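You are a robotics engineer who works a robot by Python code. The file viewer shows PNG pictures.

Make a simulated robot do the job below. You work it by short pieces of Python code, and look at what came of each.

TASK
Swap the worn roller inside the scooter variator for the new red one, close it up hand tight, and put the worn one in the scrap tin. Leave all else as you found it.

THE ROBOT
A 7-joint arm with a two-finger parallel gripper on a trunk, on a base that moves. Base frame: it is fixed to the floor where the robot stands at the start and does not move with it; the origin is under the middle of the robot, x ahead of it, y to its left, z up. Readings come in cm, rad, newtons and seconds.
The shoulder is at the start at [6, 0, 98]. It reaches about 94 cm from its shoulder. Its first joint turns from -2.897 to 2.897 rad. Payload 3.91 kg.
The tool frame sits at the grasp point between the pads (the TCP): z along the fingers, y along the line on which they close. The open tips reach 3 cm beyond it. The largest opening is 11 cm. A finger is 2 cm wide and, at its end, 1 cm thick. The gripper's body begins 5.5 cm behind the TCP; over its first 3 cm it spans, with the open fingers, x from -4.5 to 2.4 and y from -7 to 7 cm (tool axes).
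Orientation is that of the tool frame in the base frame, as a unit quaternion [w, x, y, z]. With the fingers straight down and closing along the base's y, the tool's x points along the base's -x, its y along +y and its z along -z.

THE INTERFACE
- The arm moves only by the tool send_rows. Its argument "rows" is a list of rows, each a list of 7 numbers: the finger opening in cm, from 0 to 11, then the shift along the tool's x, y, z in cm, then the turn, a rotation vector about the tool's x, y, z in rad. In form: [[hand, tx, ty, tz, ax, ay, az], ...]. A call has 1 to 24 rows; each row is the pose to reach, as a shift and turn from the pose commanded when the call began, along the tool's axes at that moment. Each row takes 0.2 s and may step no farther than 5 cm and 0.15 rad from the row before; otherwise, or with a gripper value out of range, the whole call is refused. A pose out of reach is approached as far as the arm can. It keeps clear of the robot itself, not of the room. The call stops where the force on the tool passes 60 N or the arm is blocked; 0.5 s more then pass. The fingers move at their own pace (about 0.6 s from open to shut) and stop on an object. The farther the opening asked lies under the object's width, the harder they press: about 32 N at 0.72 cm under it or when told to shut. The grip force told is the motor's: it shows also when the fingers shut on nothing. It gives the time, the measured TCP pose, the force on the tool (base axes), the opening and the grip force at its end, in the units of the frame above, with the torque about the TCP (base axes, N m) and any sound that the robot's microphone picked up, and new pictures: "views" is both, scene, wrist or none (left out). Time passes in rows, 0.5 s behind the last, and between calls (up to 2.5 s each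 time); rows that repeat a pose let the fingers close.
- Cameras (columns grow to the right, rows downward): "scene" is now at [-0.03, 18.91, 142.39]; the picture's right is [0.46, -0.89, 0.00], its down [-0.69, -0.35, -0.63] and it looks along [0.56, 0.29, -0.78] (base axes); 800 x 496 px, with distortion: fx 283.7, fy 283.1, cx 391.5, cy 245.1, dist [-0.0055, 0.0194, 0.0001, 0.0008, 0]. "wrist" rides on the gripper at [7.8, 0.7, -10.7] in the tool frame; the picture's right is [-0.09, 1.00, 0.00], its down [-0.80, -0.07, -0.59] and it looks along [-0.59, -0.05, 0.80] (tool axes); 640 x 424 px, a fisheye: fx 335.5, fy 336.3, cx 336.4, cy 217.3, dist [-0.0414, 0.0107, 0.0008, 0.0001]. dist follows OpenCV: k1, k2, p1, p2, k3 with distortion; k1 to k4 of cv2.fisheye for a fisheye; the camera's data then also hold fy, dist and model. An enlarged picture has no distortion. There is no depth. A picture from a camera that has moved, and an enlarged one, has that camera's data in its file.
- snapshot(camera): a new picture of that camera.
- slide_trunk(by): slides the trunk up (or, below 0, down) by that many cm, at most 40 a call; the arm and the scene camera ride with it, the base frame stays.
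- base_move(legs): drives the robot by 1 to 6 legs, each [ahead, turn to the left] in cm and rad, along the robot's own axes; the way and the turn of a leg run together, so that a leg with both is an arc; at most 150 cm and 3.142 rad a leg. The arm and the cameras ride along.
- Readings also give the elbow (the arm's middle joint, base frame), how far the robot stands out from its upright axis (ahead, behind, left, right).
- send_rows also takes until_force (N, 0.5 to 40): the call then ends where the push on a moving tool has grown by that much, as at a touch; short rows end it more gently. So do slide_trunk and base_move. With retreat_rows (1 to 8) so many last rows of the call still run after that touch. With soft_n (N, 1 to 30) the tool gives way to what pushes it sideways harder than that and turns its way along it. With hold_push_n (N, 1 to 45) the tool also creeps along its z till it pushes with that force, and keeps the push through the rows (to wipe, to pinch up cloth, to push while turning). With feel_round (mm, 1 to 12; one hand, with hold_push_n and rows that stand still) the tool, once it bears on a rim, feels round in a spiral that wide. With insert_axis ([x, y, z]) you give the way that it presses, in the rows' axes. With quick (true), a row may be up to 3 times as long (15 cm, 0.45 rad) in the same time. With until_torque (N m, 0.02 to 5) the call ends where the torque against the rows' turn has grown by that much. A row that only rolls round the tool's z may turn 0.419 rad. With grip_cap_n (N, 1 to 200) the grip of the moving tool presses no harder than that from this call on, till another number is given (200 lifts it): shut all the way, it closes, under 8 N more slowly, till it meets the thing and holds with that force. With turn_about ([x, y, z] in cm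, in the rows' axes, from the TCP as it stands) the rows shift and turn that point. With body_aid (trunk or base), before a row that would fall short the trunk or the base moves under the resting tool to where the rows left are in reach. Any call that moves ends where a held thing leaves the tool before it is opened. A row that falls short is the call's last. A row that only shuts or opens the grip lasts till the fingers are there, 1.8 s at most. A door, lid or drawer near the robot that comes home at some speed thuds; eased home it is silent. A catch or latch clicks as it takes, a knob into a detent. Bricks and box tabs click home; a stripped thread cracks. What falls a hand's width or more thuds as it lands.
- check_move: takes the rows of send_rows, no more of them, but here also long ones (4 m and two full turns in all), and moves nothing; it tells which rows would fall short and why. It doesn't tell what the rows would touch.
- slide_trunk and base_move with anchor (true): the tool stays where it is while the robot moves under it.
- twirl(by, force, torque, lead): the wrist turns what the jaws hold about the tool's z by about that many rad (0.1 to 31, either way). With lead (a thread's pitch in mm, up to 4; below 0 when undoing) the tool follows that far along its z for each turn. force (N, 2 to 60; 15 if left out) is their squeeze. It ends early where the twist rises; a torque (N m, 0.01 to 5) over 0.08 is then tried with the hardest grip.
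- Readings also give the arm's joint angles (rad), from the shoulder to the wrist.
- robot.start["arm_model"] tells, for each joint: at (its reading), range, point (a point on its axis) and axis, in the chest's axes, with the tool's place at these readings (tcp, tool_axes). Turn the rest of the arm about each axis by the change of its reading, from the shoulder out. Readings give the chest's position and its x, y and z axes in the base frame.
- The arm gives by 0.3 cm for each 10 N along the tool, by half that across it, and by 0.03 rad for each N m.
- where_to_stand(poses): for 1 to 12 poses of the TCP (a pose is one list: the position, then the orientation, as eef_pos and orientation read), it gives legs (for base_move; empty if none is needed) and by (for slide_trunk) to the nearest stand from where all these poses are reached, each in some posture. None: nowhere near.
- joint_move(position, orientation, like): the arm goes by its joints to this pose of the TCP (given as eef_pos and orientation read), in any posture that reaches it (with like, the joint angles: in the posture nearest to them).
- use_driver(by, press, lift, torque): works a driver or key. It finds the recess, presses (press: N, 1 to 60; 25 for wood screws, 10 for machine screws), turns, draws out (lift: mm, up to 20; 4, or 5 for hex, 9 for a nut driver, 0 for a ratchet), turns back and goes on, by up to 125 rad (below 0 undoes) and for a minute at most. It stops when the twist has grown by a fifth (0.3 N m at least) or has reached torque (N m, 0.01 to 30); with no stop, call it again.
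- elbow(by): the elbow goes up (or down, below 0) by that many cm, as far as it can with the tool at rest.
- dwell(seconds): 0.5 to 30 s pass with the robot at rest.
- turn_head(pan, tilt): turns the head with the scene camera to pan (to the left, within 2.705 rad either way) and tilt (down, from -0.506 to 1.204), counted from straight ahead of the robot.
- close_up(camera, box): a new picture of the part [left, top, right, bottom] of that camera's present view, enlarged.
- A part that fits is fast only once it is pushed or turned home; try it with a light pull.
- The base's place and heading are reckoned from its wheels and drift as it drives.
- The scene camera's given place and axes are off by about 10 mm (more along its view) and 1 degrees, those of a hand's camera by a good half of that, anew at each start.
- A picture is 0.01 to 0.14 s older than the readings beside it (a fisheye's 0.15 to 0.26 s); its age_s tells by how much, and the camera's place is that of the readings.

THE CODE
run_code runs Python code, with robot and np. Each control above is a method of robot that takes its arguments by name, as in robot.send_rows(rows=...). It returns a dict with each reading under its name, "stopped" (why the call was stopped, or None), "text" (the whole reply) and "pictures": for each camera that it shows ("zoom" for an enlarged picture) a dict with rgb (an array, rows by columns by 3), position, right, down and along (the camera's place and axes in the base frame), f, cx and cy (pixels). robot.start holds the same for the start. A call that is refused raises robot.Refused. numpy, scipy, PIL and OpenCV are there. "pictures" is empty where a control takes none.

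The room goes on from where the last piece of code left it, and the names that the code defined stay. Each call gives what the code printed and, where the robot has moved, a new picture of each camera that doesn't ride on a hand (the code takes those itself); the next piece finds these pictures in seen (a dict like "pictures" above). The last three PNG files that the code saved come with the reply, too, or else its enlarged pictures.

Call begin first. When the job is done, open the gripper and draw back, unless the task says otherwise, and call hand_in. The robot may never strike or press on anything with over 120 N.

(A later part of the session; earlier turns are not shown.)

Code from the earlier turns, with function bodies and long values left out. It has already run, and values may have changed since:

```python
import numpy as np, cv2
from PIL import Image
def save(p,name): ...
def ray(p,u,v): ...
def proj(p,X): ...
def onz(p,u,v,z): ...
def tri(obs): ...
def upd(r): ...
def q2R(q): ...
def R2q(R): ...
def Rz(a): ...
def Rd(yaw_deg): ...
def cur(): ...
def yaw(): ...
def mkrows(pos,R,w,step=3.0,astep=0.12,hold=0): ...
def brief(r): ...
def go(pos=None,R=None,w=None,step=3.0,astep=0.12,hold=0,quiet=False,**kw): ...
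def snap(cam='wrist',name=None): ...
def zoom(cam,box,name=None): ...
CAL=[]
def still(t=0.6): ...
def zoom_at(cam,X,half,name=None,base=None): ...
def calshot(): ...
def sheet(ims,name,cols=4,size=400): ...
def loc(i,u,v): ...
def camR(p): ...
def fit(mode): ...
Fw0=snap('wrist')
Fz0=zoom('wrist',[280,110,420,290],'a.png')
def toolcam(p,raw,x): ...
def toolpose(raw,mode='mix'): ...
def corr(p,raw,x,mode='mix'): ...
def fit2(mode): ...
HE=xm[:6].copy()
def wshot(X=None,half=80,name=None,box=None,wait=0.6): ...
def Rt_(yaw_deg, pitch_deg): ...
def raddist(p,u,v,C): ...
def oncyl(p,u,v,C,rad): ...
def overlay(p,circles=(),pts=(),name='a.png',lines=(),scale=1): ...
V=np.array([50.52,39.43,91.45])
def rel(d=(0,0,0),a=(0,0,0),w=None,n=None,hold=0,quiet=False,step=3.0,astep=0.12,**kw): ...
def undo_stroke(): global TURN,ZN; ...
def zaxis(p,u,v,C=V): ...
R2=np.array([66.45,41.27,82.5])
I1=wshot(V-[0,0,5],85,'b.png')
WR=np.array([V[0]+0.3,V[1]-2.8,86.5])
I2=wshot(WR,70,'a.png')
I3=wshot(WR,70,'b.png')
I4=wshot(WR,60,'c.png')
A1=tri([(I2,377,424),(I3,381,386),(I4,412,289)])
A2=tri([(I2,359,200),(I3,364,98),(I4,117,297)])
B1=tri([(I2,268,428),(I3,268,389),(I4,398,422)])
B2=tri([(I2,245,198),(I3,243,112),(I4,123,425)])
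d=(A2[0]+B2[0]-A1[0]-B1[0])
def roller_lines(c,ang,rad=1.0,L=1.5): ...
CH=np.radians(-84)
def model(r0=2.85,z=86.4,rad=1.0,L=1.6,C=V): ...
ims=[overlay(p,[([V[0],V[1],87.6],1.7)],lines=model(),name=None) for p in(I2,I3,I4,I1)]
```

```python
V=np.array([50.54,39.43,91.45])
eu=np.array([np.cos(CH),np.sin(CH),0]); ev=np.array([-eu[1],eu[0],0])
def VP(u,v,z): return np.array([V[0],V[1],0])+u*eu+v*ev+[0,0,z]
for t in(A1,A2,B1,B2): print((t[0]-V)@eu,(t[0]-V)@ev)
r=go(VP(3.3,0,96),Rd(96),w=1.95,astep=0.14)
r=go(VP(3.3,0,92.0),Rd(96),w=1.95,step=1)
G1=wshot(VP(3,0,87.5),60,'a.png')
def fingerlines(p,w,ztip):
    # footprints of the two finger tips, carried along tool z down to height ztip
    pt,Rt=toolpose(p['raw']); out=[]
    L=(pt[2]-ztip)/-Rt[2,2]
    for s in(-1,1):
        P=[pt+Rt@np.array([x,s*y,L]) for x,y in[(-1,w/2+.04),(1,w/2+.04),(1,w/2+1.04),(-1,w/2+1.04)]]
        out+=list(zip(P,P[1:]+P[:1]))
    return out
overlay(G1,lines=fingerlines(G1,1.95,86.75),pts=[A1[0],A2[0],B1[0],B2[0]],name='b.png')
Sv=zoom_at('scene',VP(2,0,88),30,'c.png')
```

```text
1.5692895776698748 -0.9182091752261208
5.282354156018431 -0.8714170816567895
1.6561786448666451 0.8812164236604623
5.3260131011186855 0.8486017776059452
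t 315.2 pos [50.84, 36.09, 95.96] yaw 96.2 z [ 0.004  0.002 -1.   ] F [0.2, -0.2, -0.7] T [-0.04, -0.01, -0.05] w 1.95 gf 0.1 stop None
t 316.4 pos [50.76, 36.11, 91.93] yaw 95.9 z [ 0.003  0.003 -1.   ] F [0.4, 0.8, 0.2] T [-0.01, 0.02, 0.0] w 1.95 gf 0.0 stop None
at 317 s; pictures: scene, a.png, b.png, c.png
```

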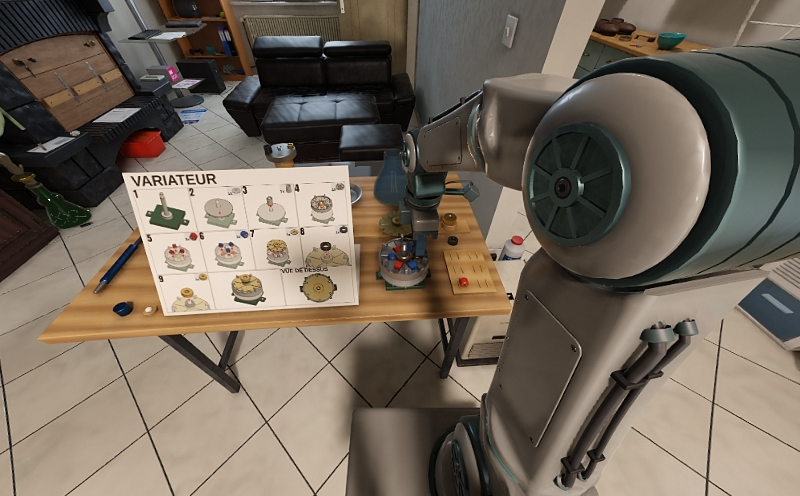

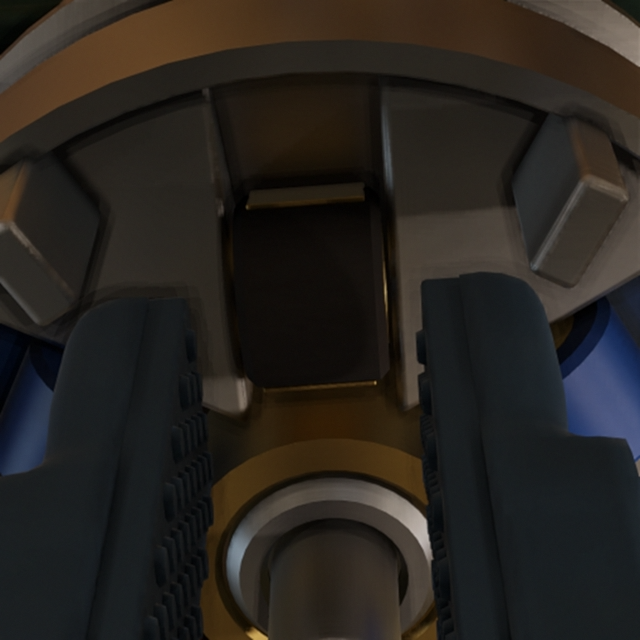

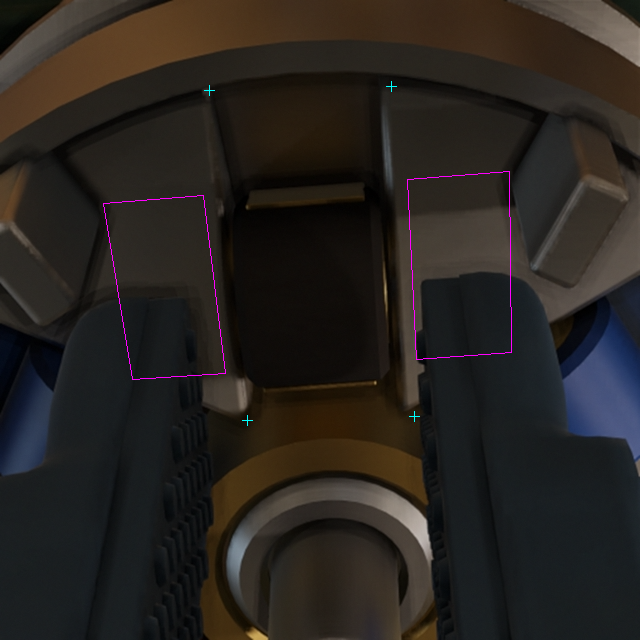

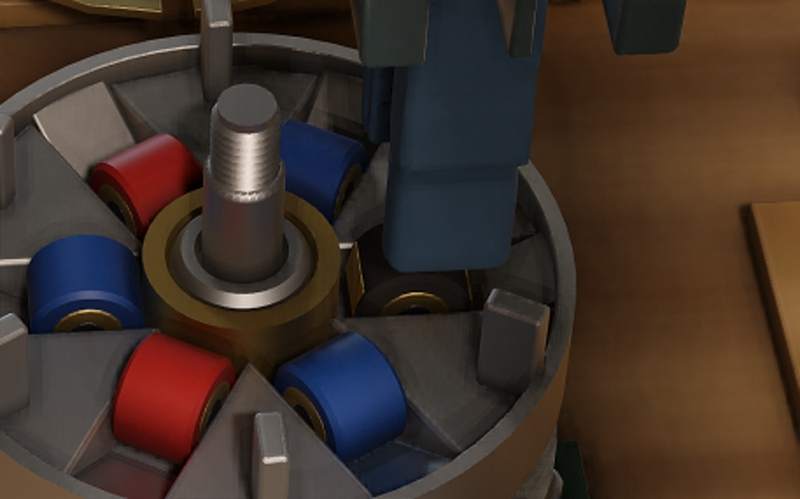

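```python
def onx(p,u,v,x):
    o,d=ray(p,u,v); return o+d*(x-o[0])/d[0]
q=toolcam(Fz0,Fw0,HE); print([onx(q,*uv,1.0) for uv in[(188,283),(148,296),(358,275),(390,280),(195,205),(350,195)]])
r=rel(d=(-0.12,-0.06,0),hold=1)
r=rel(d=(0,0,1.2),step=0.15,until_force=2.5)
G2=wshot(VP(3,0,87.5),60,'a.png')
Sv=zoom_at('scene',VP(2,0,88),30,'b.png')
```

```text
[array([ 1.   , -0.913,  0.292]), array([ 1.   , -1.348,  0.069]), array([1.   , 1.005, 0.213]), array([1.  , 1.35, 0.06]), array([ 1.   , -0.957,  2.196]), array([1.   , 1.005, 2.162])]
t 317.4 pos [50.99, 36.19, 92.02] yaw 95.9 z [ 0.003  0.003 -1.   ] F [0.1, -0.3, -0.1] T [-0.01, 0.01, 0.01] w 1.95 gf 0.2 stop None
t 319.2 pos [51.0, 36.32, 90.88] yaw 95.9 z [ 0.004  0.002 -1.   ] F [0.6, 0.5, -0.4] T [0.02, -0.02, -0.03] w 1.95 gf 0.0 stop None
at 320 s; pictures: scene, a.png, b.png
```

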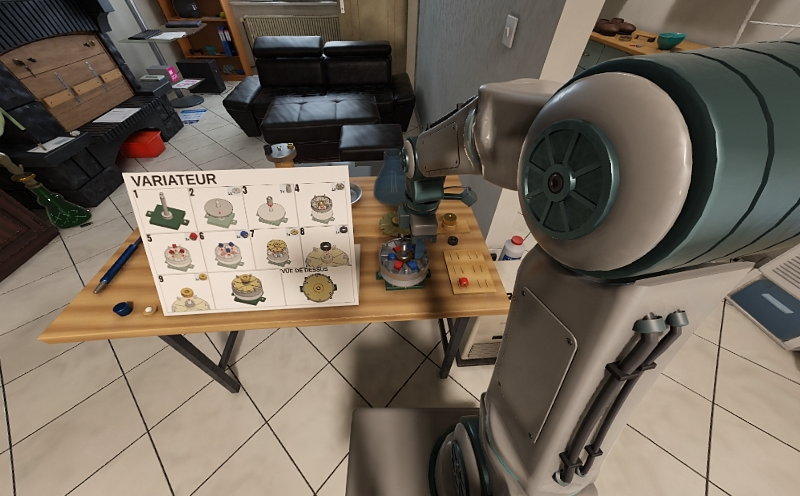

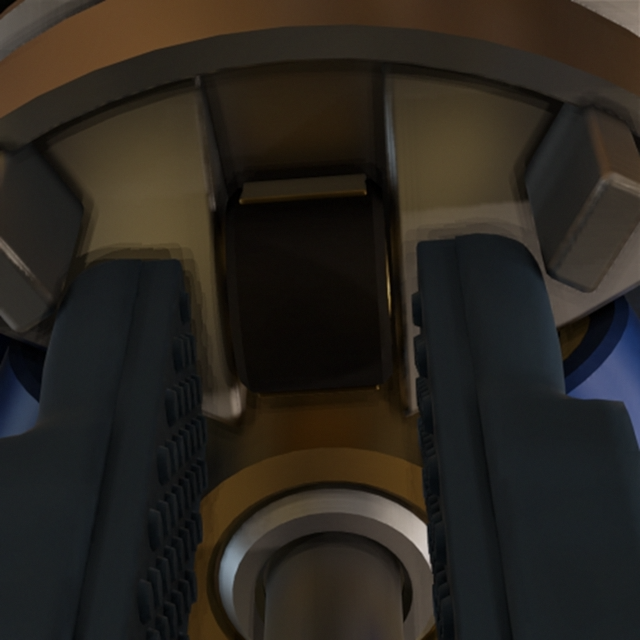

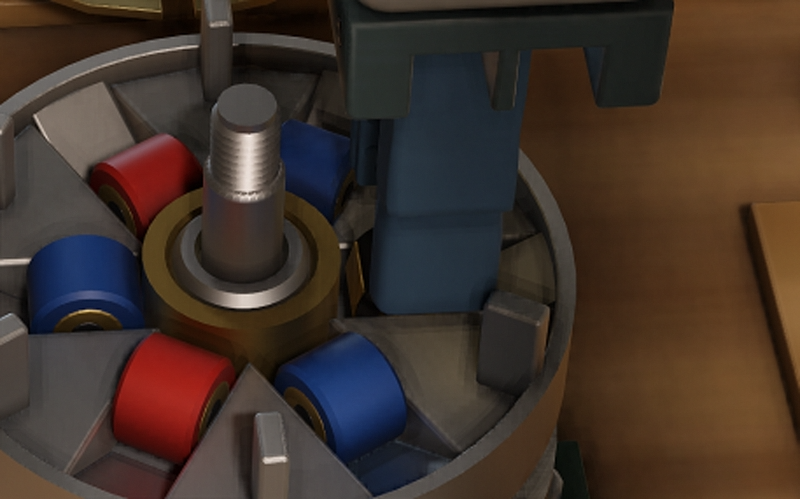

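```python
r=rel(d=(0,0,1.4),step=0.08,until_force=2.5)
G3=wshot(VP(3,0,87.5),60,'a.png')
Sv=zoom_at('scene',VP(2,0,88),30,'b.png')
```

```text
t 323.6 pos [50.9, 36.31, 89.8] yaw 95.9 z [ 0.003  0.003 -1.   ] F [0.1, -0.1, 0.2] T [0.02, 0.01, -0.01] w 1.95 gf 0.0 stop stopped in row 16: the force on the tool changed by as much as was asked; the commanded pose now lies on the row's line, as far along as the tool got
at 324 s; pictures: scene, a.png, b.png
```

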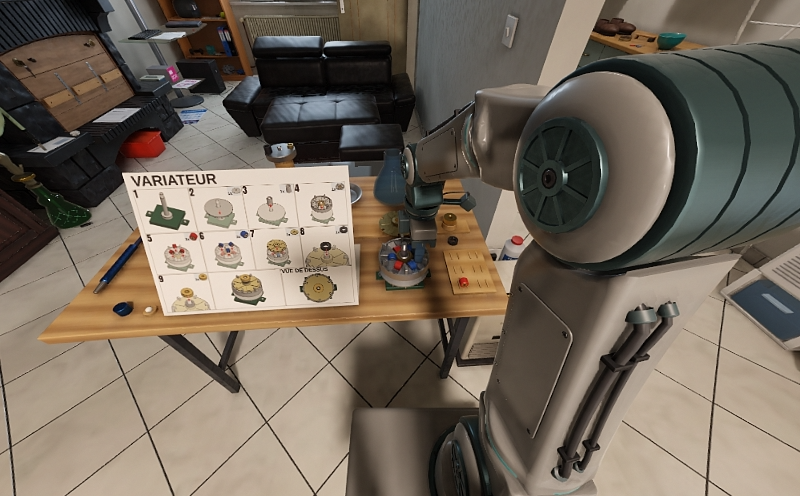

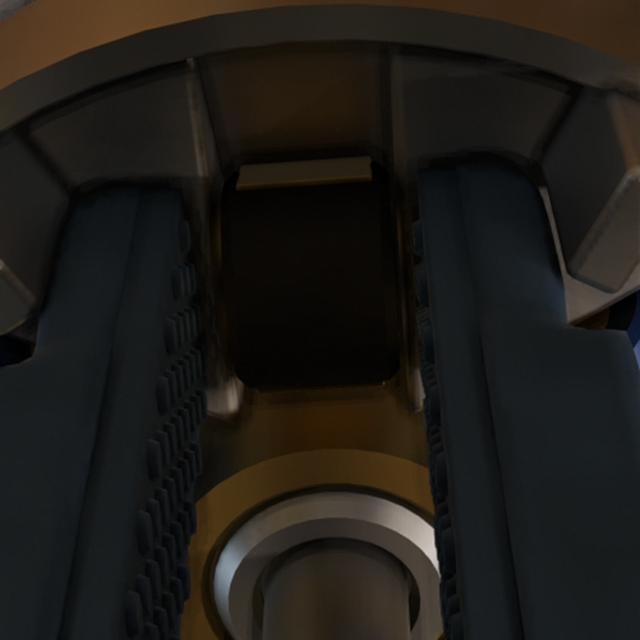

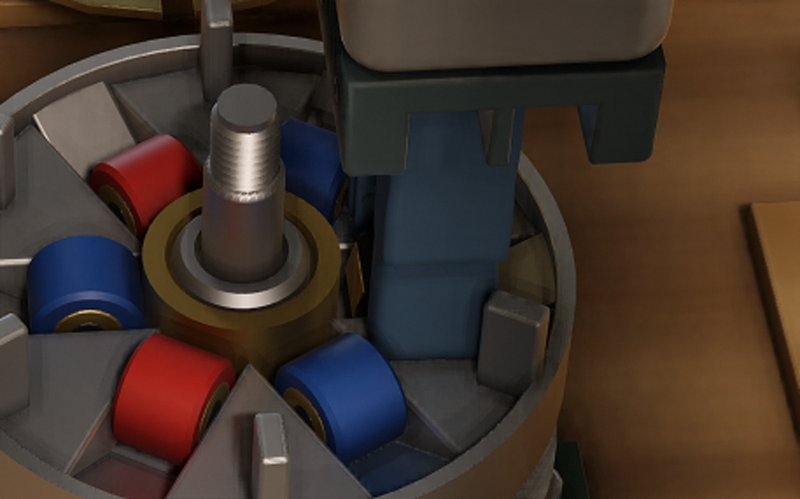

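```python
r=rel(d=(0,0,-0.06),hold=1)
r=rel(w=0.8,hold=6,grip_cap_n=12)
G4=wshot(VP(3,0,87.5),60,'a.png'); ROLL_GRIP=cur()[0].copy()
r=rel(d=(0,0,-2.0),step=0.15,until_force=4)
G5=wshot(VP(3,0,88.5),60,'b.png')
Sv=zoom_at('scene',VP(2,0,88),30,'c.png')
```

```text
t 324.7 pos [50.85, 36.31, 89.85] yaw 95.9 z [ 0.003  0.003 -1.   ] F [1.0, 0.0, -0.5] T [0.0, 0.0, 0.01] w 1.95 gf 0.1 stop None
t 327.0 pos [50.9, 36.29, 89.84] yaw 96.0 z [-0.001 -0.001 -1.   ] F [-0.7, 0.6, -0.3] T [-0.03, 0.0, 0.03] w 1.45 gf 9.3 stop None
t 331.0 pos [50.87, 36.35, 91.71] yaw 96.0 z [-0.001 -0.004 -1.   ] F [-0.5, 0.2, -0.4] T [0.0, 0.02, 0.04] w 1.45 gf 9.8 stop None
at 332 s; pictures: scene, a.png, b.png, c.png
```

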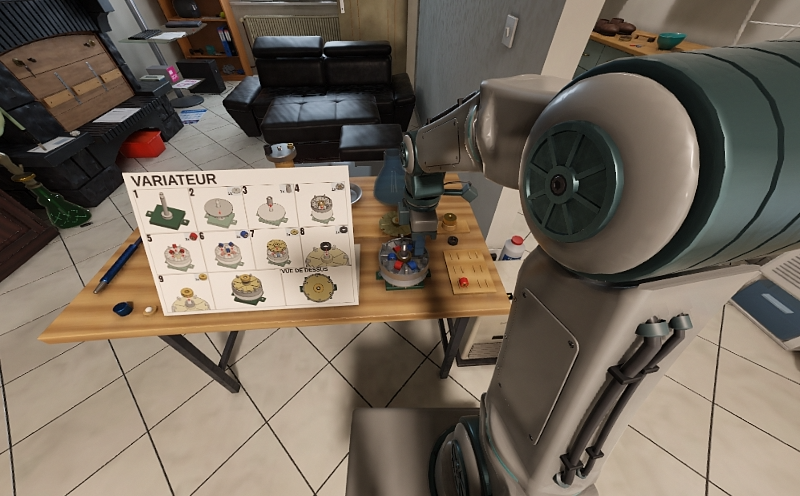

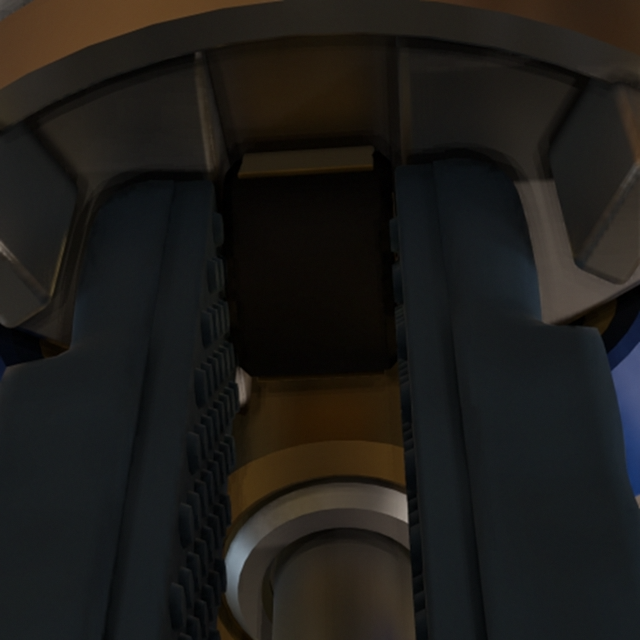

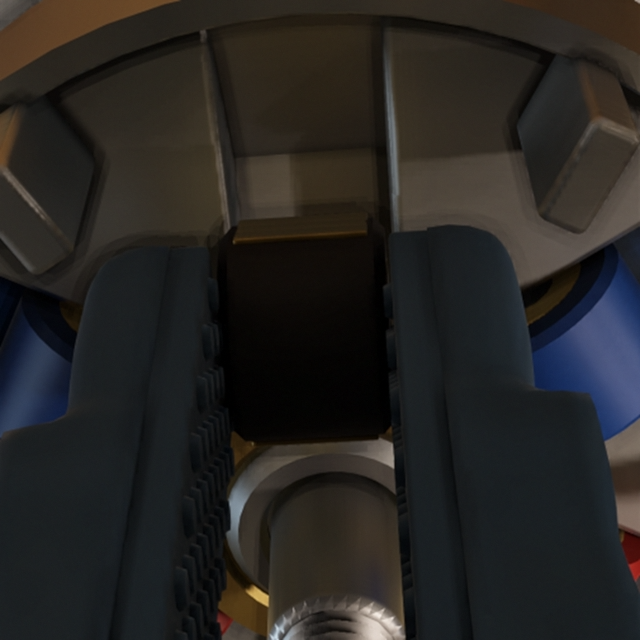

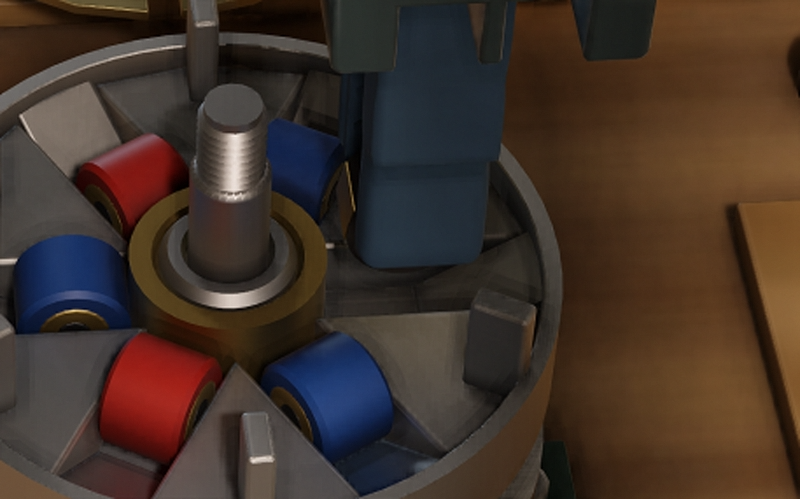

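```python
r=rel(d=(0,0,-4.5),step=1)
r=go([52,29,96],Rd(96),step=2)
r=go([52,27.5,92],Rd(96),step=2)
T1=wshot([52,23.5,80.5],125,'a.png')
Sv=zoom_at('scene',[52,25,83],45,'b.png')
t5=corr(CAL[5]['t'],CAL[5]['raw'],HE); t1=corr(CAL[1]['t'],CAL[1]['raw'],HE)
for uv in [(502,141),(522,191),(539,132),(558,184),(543,238),(560,281),(579,232),(594,275),(634,219),(649,264),(670,213),(684,258),(600,119),(638,111),(655,161)]:
    print(uv,onz(t1,*loc(1,*uv),80.8))
```

```text
t 333.1 pos [50.88, 36.39, 96.24] yaw 96.0 z [ 0.    -0.003 -1.   ] F [0.3, -0.1, -0.3] T [-0.01, 0.0, 0.04] w 1.45 gf 9.2 stop None
t 334.4 pos [51.99, 28.97, 95.85] yaw 96.1 z [-0.001  0.001 -1.   ] F [0.4, -0.1, -0.4] T [0.01, -0.01, 0.03] w 1.45 gf 9.9 stop None
t 335.6 pos [51.99, 27.47, 92.17] yaw 95.4 z [-0.001  0.001 -1.   ] F [0.2, 0.1, 0.0] T [-0.02, 0.0, 0.01] w 1.45 gf 9.3 stop None
(502, 141) [46.971 19.685 80.8  ]
(522, 191) [49.159 19.867 80.8  ]
(539, 132) [46.756 21.506 80.8  ]
(558, 184) [49.001 21.686 80.8  ]
(543, 238) [51.398 20.162 80.8  ]
(560, 281) [53.6   20.339 80.8  ]
(579, 232) [51.266 22.038 80.8  ]
(594, 275) [53.441 22.183 80.8  ]
(634, 219) [50.888 24.906 80.8  ]
(649, 264) [53.123 25.134 80.8  ]
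(670, 213) [50.761 26.722 80.8  ]
(684, 258) [52.973 26.969 80.8  ]
(600, 119) [46.481 24.427 80.8  ]
(638, 111) [46.317 26.213 80.8  ]
(655, 161) [48.41  26.513 80.8  ]
at 336 s; pictures: scene, a.png, b.png
```

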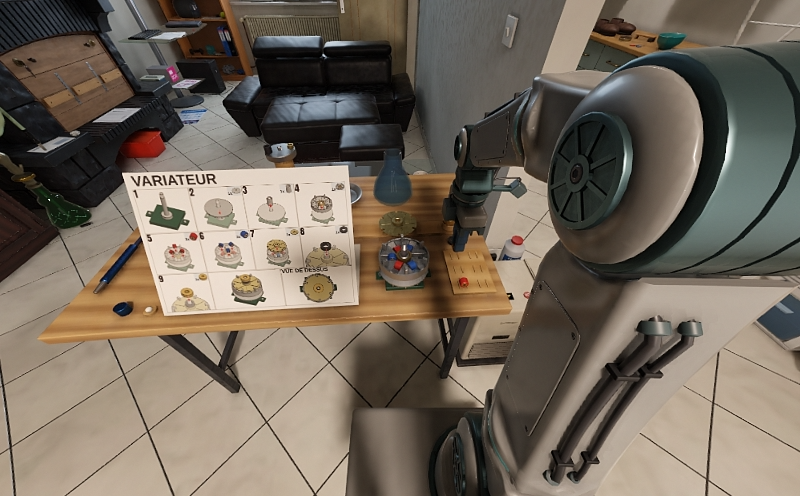

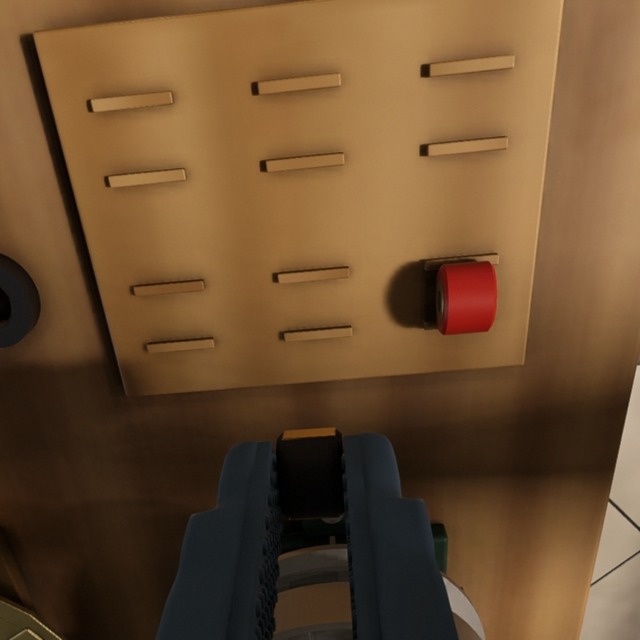

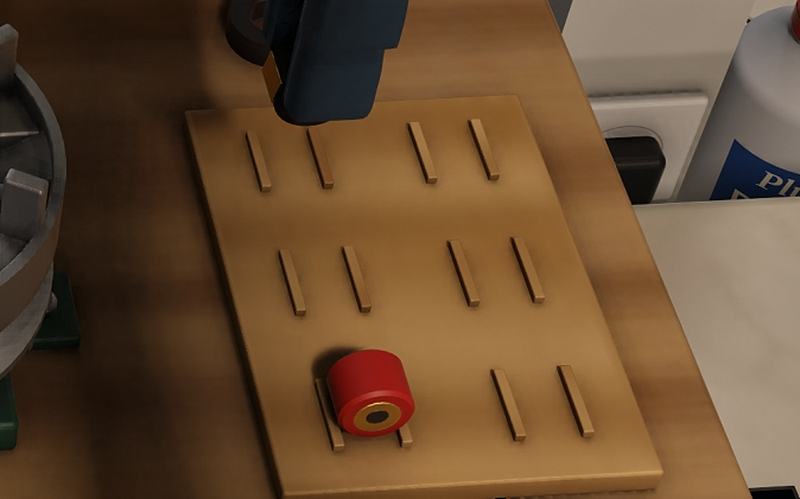

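```python
c=np.mean([onz(T1,*uv,80.8) for uv in[(258,88),(340,80),(267,165),(344,159)]],0); print(c)
CR=np.array([(c[0]+52.42)/2,(c[1]+21.18)/2,80.5])
P=CR+0.25*eu
r=go([P[0],P[1],90],Rd(96),step=2)
r=go([P[0],P[1],86.0],Rd(96),step=1)
T2=wshot(CR+[0,0,1],70); overlay(T2,pts=[CR+[0,0,.3]],name='a.png')
r=rel(d=(0,0,1.8),step=0.1,until_force=2)
T3=wshot(CR+[0,0,1],70,'b.png')
Sv=zoom_at('scene',CR+[0,0,2],30,'c.png')
```

```text
[52.472 21.175 80.8  ]
t 337.5 pos [52.42, 20.87, 90.05] yaw 95.8 z [ 0.003  0.    -1.   ] F [0.1, -0.3, 0.2] T [0.0, -0.01, 0.05] w 1.45 gf 9.7 stop None
t 339.0 pos [52.5, 20.96, 85.94] yaw 95.8 z [-0.001 -0.001 -1.   ] F [0.5, 0.7, -0.2] T [0.0, -0.02, 0.02] w 1.45 gf 9.7 stop None
t 342.3 pos [52.39, 20.85, 85.08] yaw 95.8 z [-0.003 -0.003 -1.   ] F [-1.4, -0.7, 0.3] T [-0.01, 0.01, -0.01] w 1.45 gf 9.1 stop stopped in row 11: the force on the tool changed by as much as was asked; the commanded pose now lies on the row's line, as far along as the tool got
at 343 s; pictures: scene, a.png, b.png, c.png
```

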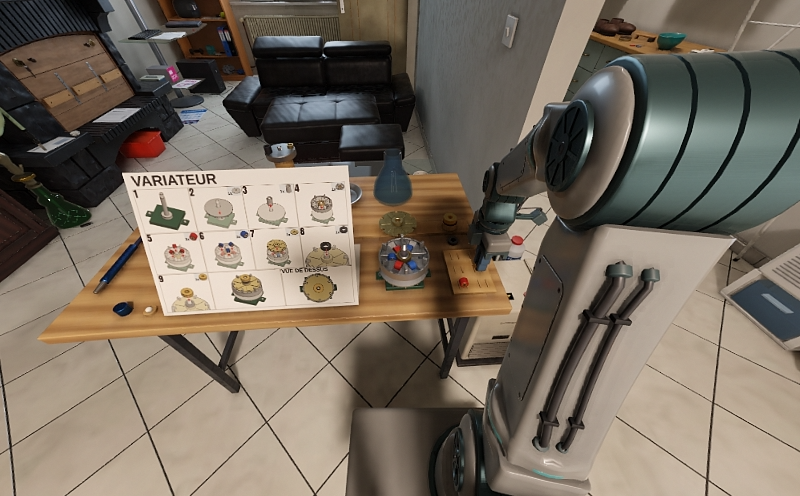

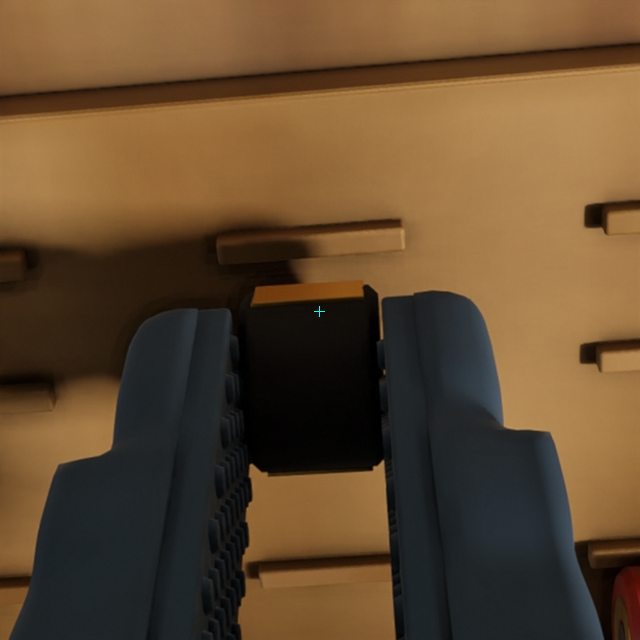

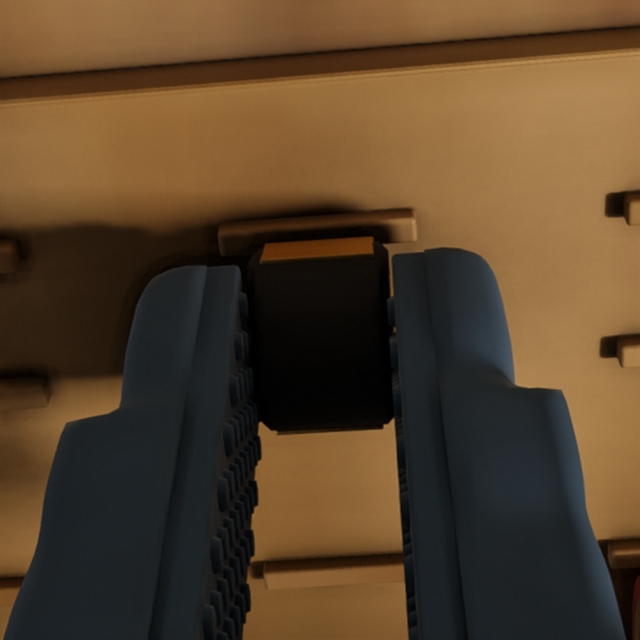

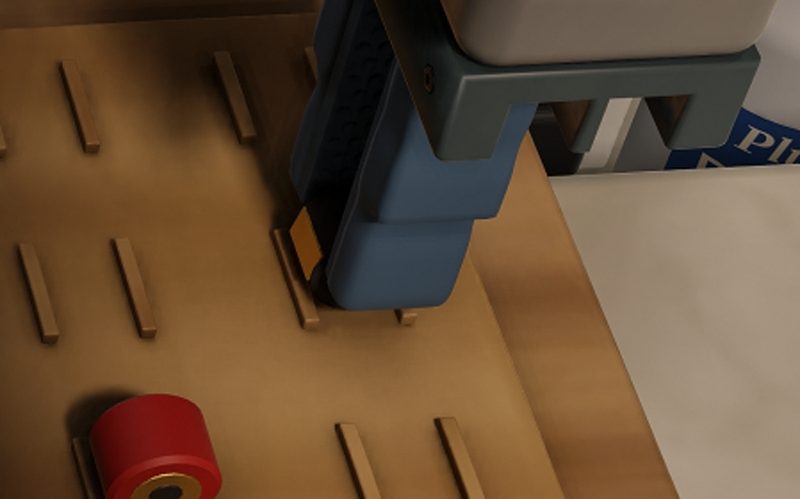

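```python
WORN_PLACE=cur()[0].copy()
r=rel(w=2.6,hold=4)
r=rel(d=(0,0,-4),step=1)
T4=wshot(CR+[0,0,1],70,'a.png')
NR=np.array([47.45,25.45,81.6])
P=NR+0.3*eu
r=go([P[0],P[1],89],Rd(96),w=3.0,step=2)
T5=wshot(NR,50,'b.png')
```

```text
t 344.2 pos [52.39, 20.85, 85.07] yaw 95.8 z [-0.003 -0.003 -1.   ] F [0.5, 0.1, 0.7] T [0.0, 0.02, -0.03] w 2.64 gf 0.0 stop None
t 345.4 pos [52.49, 20.97, 89.1] yaw 95.8 z [-0.003 -0.003 -1.   ] F [-1.3, 0.9, -0.4] T [0.04, -0.03, -0.01] w 2.64 gf 0.0 stop None
t 347.3 pos [47.58, 25.19, 89.03] yaw 96.0 z [-0.001 -0.004 -1.   ] F [0.2, 0.6, 0.4] T [0.03, -0.03, -0.02] w 3.05 gf 0.0 stop None
at 348 s; pictures: scene, a.png, b.png
```

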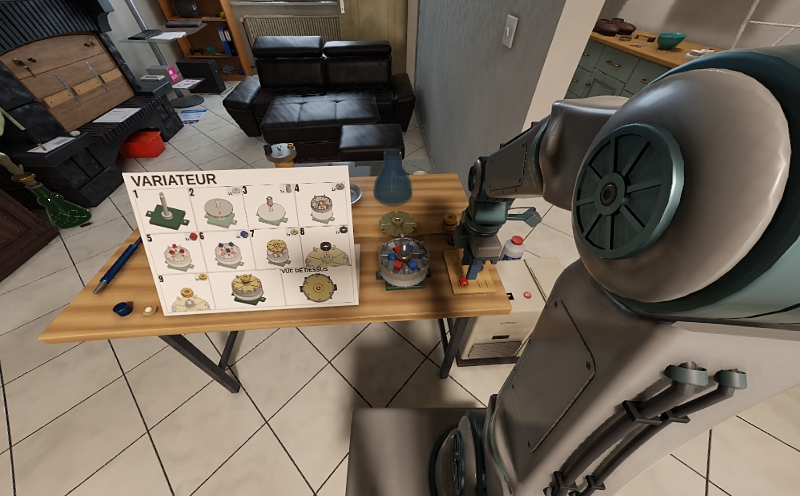

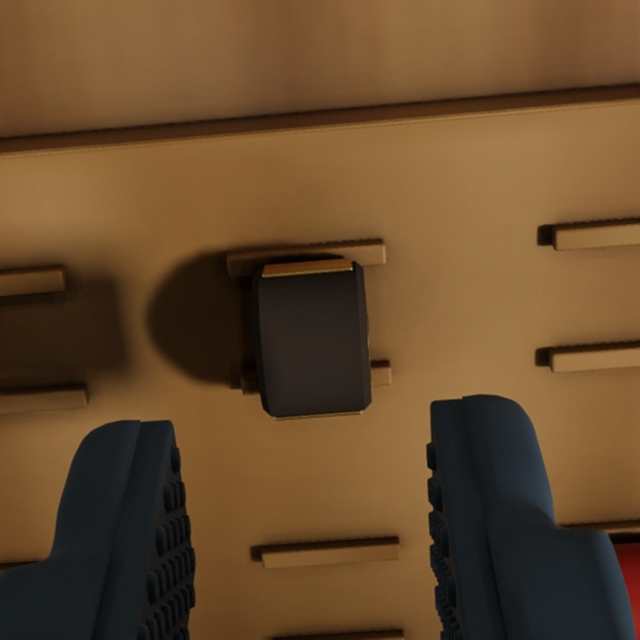

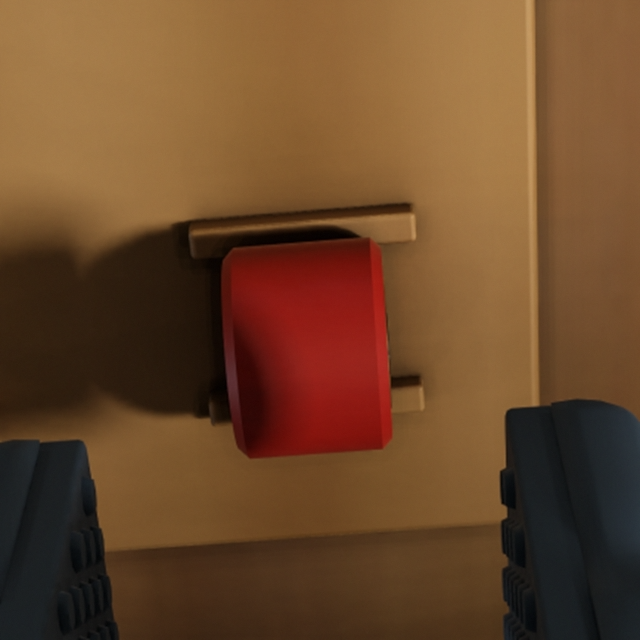

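```python
zt=cur()[0][2]-81.65
e=onz(T5['tool'],306,347,zt); print(e, onz(T5,306,347,81.65))
print('axis dir',onz(T5['tool'],372,238,zt)-onz(T5['tool'],232,247,zt),onz(T5['tool'],384,449,zt)-onz(T5['tool'],246,458,zt))
print('size',onz(T5['tool'],388,345,zt-0.8)-onz(T5['tool'],225,352,zt-0.8))
r=rel(d=(e[0]+0.3,e[1],0),w=2.6,hold=1)
r=rel(d=(0,0,cur()[0][2]-85.12),step=0.4,until_force=2.5)
T6=wshot(NR,50,'a.png')
print(toolpose(T6['raw'])[0])
```

```text
[-0.32 -0.03  7.38] [47.566 25.517 81.65 ]
axis dir [-0.021  1.318  0.   ] [-0.012  1.39   0.   ]
size [-0.054  1.514  0.   ]
t 348.4 pos [47.59, 25.2, 89.01] yaw 96.0 z [ 0.004 -0.001 -1.   ] F [0.1, -0.9, -1.3] T [0.02, 0.0, 0.0] w 2.74 gf 0.1 stop None
t 351.2 pos [47.53, 25.14, 85.23] yaw 95.8 z [ 0.001 -0.001 -1.   ] F [-1.0, 0.3, 0.2] T [0.01, 0.0, 0.0] w 2.64 gf 0.2 stop None
[47.551 25.178 85.142]
at 352 s; pictures: scene, a.png
```

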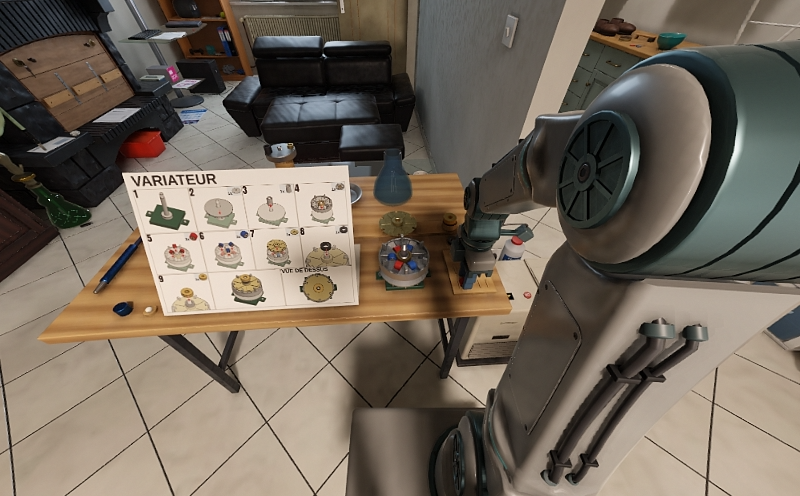

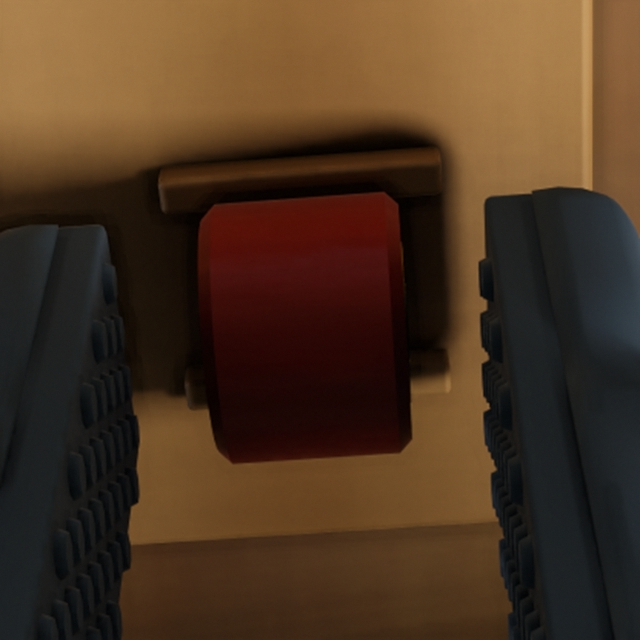

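```python
print(onz(T6['tool'],307,326,3.45))
r=rel(d=(0,0,0.08),hold=1)
r=rel(w=0.8,hold=7,grip_cap_n=12)
r=rel(d=(0,0,-1.5),step=0.3)
T7=wshot(cur()[0]-[0,0,3.3],55,'a.png')
r=rel(d=(0,0,-9.5),step=2)
r=go(VP(3.2,0,96),Rd(96),step=2)
r=go(VP(3.2,0,93.0),Rd(96),step=1)
G6=wshot(VP(3,0,88),62,'b.png')
Sv=zoom_at('scene',VP(2,0,88),30,'c.png')
```

```text
[-0.22   0.004  3.45 ]
t 352.3 pos [47.52, 25.14, 85.2] yaw 95.8 z [ 0.001 -0.001 -1.   ] F [-0.4, 0.0, 0.0] T [0.01, -0.02, -0.01] w 2.64 gf 0.1 stop None
t 355.2 pos [47.6, 25.19, 85.02] yaw 96.0 z [ 0.001 -0.001 -1.   ] F [-0.3, -0.3, 0.0] T [-0.03, 0.03, 0.01] w 1.44 gf 9.6 stop None
t 356.7 pos [47.58, 25.16, 86.5] yaw 96.0 z [ 0.001 -0.001 -1.   ] F [0.7, -0.3, -0.3] T [-0.01, 0.02, -0.01] w 1.44 gf 9.7 stop None
t 358.8 pos [47.53, 25.34, 96.13] yaw 96.0 z [ 0.007 -0.004 -1.   ] F [0.2, 0.1, -0.5] T [0.01, -0.02, 0.01] w 1.44 gf 10.0 stop None
t 360.9 pos [50.78, 36.2, 95.82] yaw 96.1 z [-0.004  0.004 -1.   ] F [0.2, -0.5, -0.8] T [0.01, -0.02, 0.0] w 1.44 gf 9.7 stop None
t 362.1 pos [50.97, 36.12, 93.04] yaw 96.0 z [-0.002  0.004 -1.   ] F [1.2, -0.2, -0.1] T [-0.02, 0.05, 0.05] w 1.44 gf 9.7 stop None
at 363 s; pictures: scene, a.png, b.png, c.png
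```

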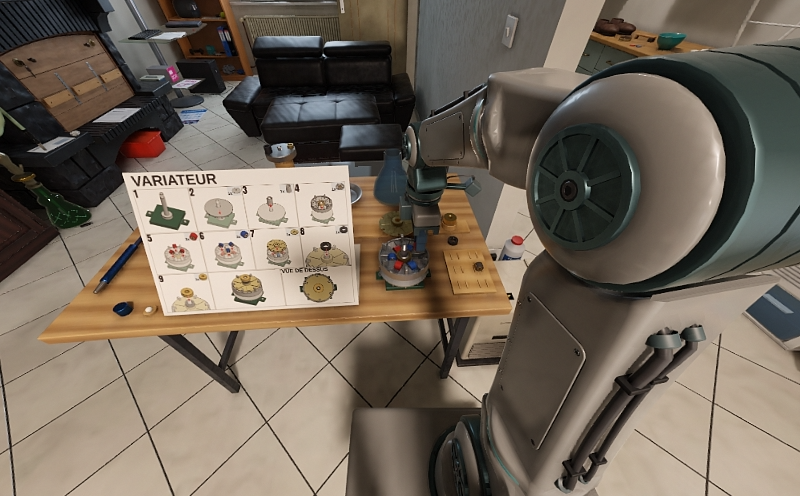

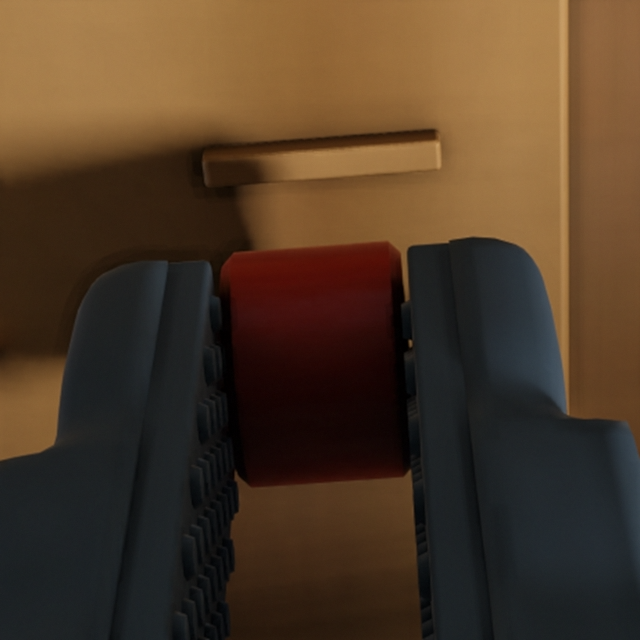

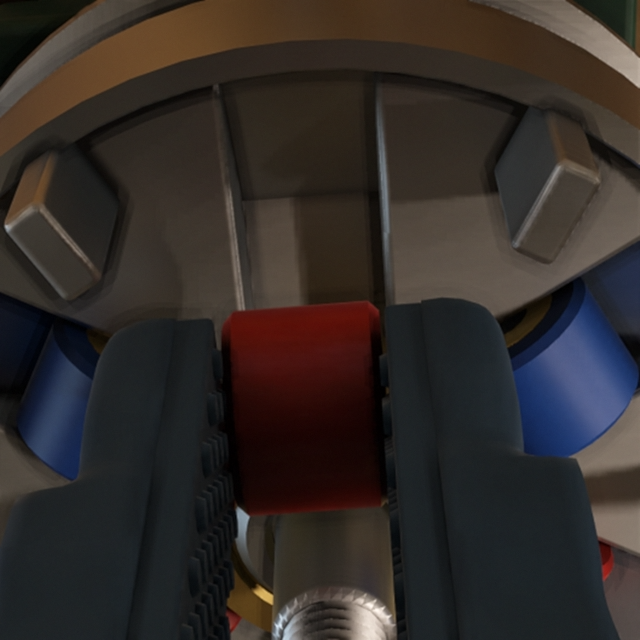

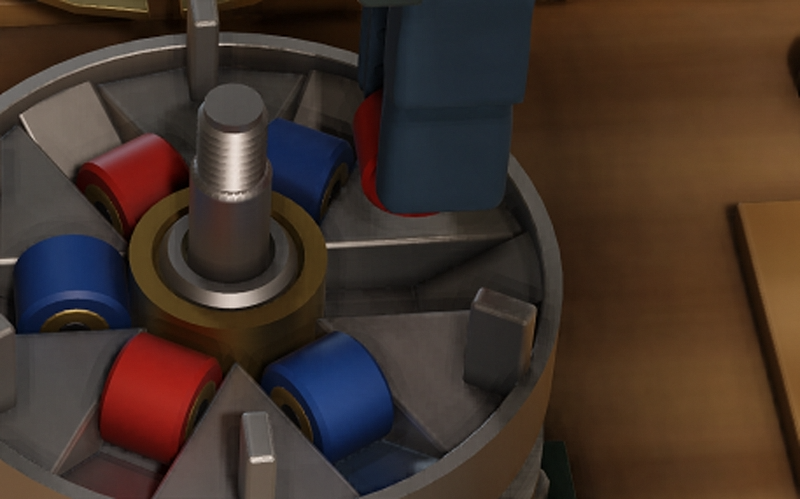

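```python
def chan(p,l,r_,ztcp):
    a=onz(p['tool'],*l,ztcp-86.8); b=onz(p['tool'],*r_,ztcp-86.8); return (a+b)/2,np.linalg.norm(a-b)
print(chan(G4,(199,54),(403,41),89.86),chan(G5,(204,32),(388,25),91.86),chan(G6,(217,86),(379,82),toolpose(G6['raw'])[0][2]),toolpose(G6['raw'])[0])
print('roller',onz(T7['tool'],316,364,3.4),onz(G6['tool'],308,408,3.4),'worn',onz(G5['tool'],307,330,3.4))
c4=chan(G4,(199,54),(403,41),89.86)[0]; c6=chan(G6,(217,86),(379,82),toolpose(G6['raw'])[0][2])[0]
dx=c6[0]-c4[0]; dy=c6[1]
print(dx,dy)
```

```text
(array([2.09 , 0.078, 3.06 ]), np.float64(1.708146238045912)) (array([2.133, 0.063, 5.06 ]), np.float64(1.7227095842730924)) (array([1.975, 0.051, 6.322]), np.float64(1.696965440253474)) [50.981 36.084 93.122]
roller [-0.259 -0.034  3.4  ] [-0.253 -0.009  3.4  ] worn [-0.146 -0.01   3.4  ]
-0.11530150413848128 0.051004184324964785
at 363 s; pictures: none, as the robot has not moved
```

```python
r=rel(d=(-0.13,0.055,0),hold=1)
r=rel(d=(0,0,1.7),step=0.2,until_force=2.5)
G7=wshot(VP(3,0,88),62,'a.png')
r=rel(d=(0,0,1.8),step=0.08,until_force=2.5)
G8=wshot(VP(3,0,87.5),62,'b.png')
Sv=zoom_at('scene',VP(2,0,88),30,'c.png')
```

```text
t 363.6 pos [50.87, 36.23, 93.04] yaw 96.0 z [-0.     0.003 -1.   ] F [-0.3, 0.9, 0.3] T [-0.01, 0.0, -0.01] w 1.44 gf 9.7 stop None
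t 365.9 pos [50.83, 36.22, 91.38] yaw 96.0 z [-0.003  0.003 -1.   ] F [-0.6, 0.1, 0.0] T [0.03, 0.01, 0.0] w 1.44 gf 9.5 stop None
t 371.6 pos [50.95, 36.29, 89.71] yaw 96.2 z [-0.001 -0.001 -1.   ] F [-0.5, 0.6, 0.5] T [0.01, 0.02, 0.01] w 1.44 gf 9.9 stop stopped in row 23: the force on the tool changed by as much as was asked; the commanded pose now lies on the row's line, as far along as the tool got
at 372 s; pictures: scene, a.png, b.png, c.png
```

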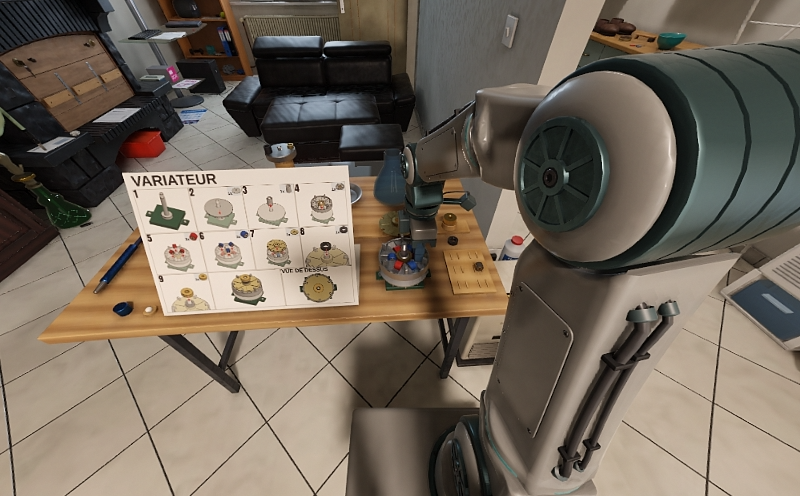

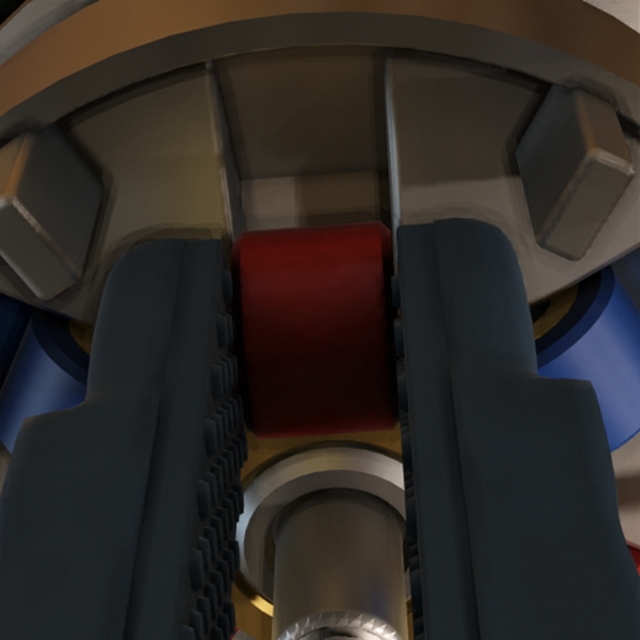

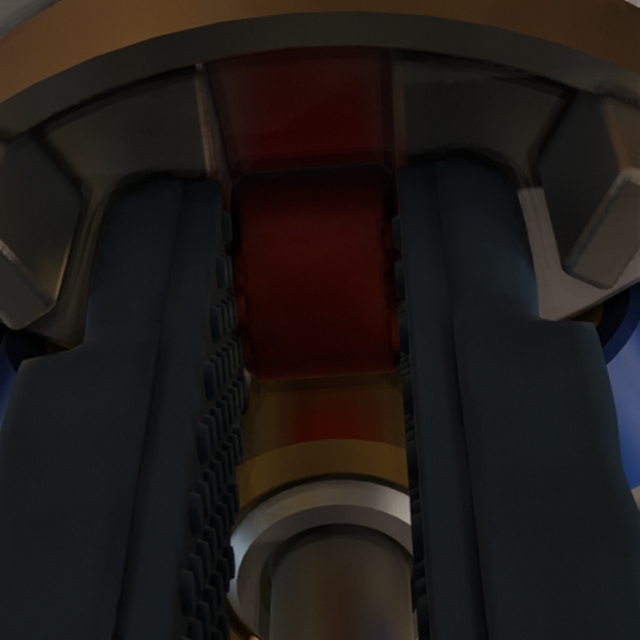

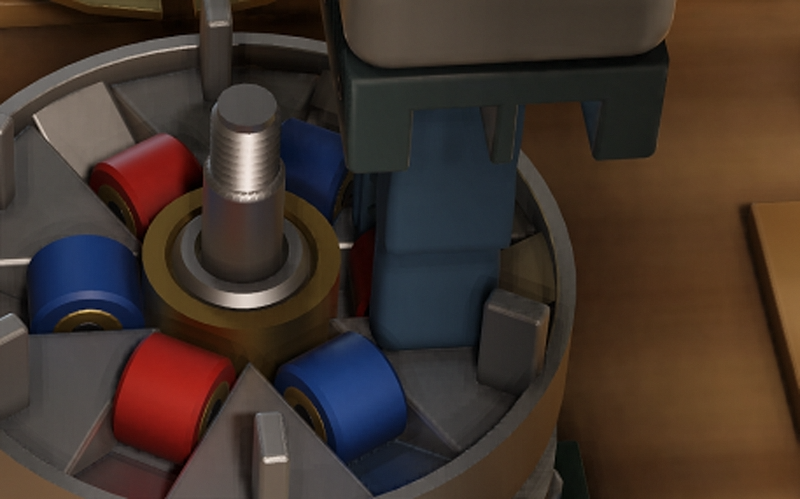

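```python
r=rel(w=1.9,hold=4)
r=rel(d=(0,0,-2.5),step=0.3)
r=rel(d=(0,0,-4),step=1.5)
r=go([WR[0],WR[1]+4.5,96],Rd(96),w=6)
I5=wshot(WR,70,'a.png')
r=go([55,V[1]-1,98],Rd(0),w=8,astep=0.14)
I6=wshot(V-[0,0,5],85,'b.png')
Sv=zoom_at('scene',V-[0,0,5],36,'c.png')
```

```text
t 373.7 pos [50.95, 36.32, 89.7] yaw 96.2 z [-0.001 -0.001 -1.   ] F [-0.1, 0.2, -0.7] T [0.0, -0.01, 0.01] w 1.95 gf 0.1 stop None
t 375.8 pos [50.84, 36.24, 92.17] yaw 96.2 z [-0.001 -0.001 -1.   ] F [-0.1, 0.1, 0.9] T [0.01, 0.01, 0.06] w 1.95 gf 0.2 stop None
t 376.8 pos [50.83, 36.33, 96.2] yaw 96.2 z [-0.001 -0.001 -1.   ] F [0.2, 0.0, 0.5] T [0.02, 0.03, 0.0] w 1.95 gf 0.1 stop None
t 377.7 pos [50.88, 41.08, 96.0] yaw 96.2 z [-0.003 -0.003 -1.   ] F [-0.2, -0.9, 0.4] T [-0.01, 0.0, -0.04] w 5.95 gf 0.1 stop None
t 381.0 pos [55.04, 38.35, 97.92] yaw -0.6 z [ 0.002 -0.    -1.   ] F [0.1, -0.2, 0.2] T [0.0, -0.03, 0.02] w 8.04 gf 0.1 stop None
at 382 s; pictures: scene, a.png, b.png, c.png
```

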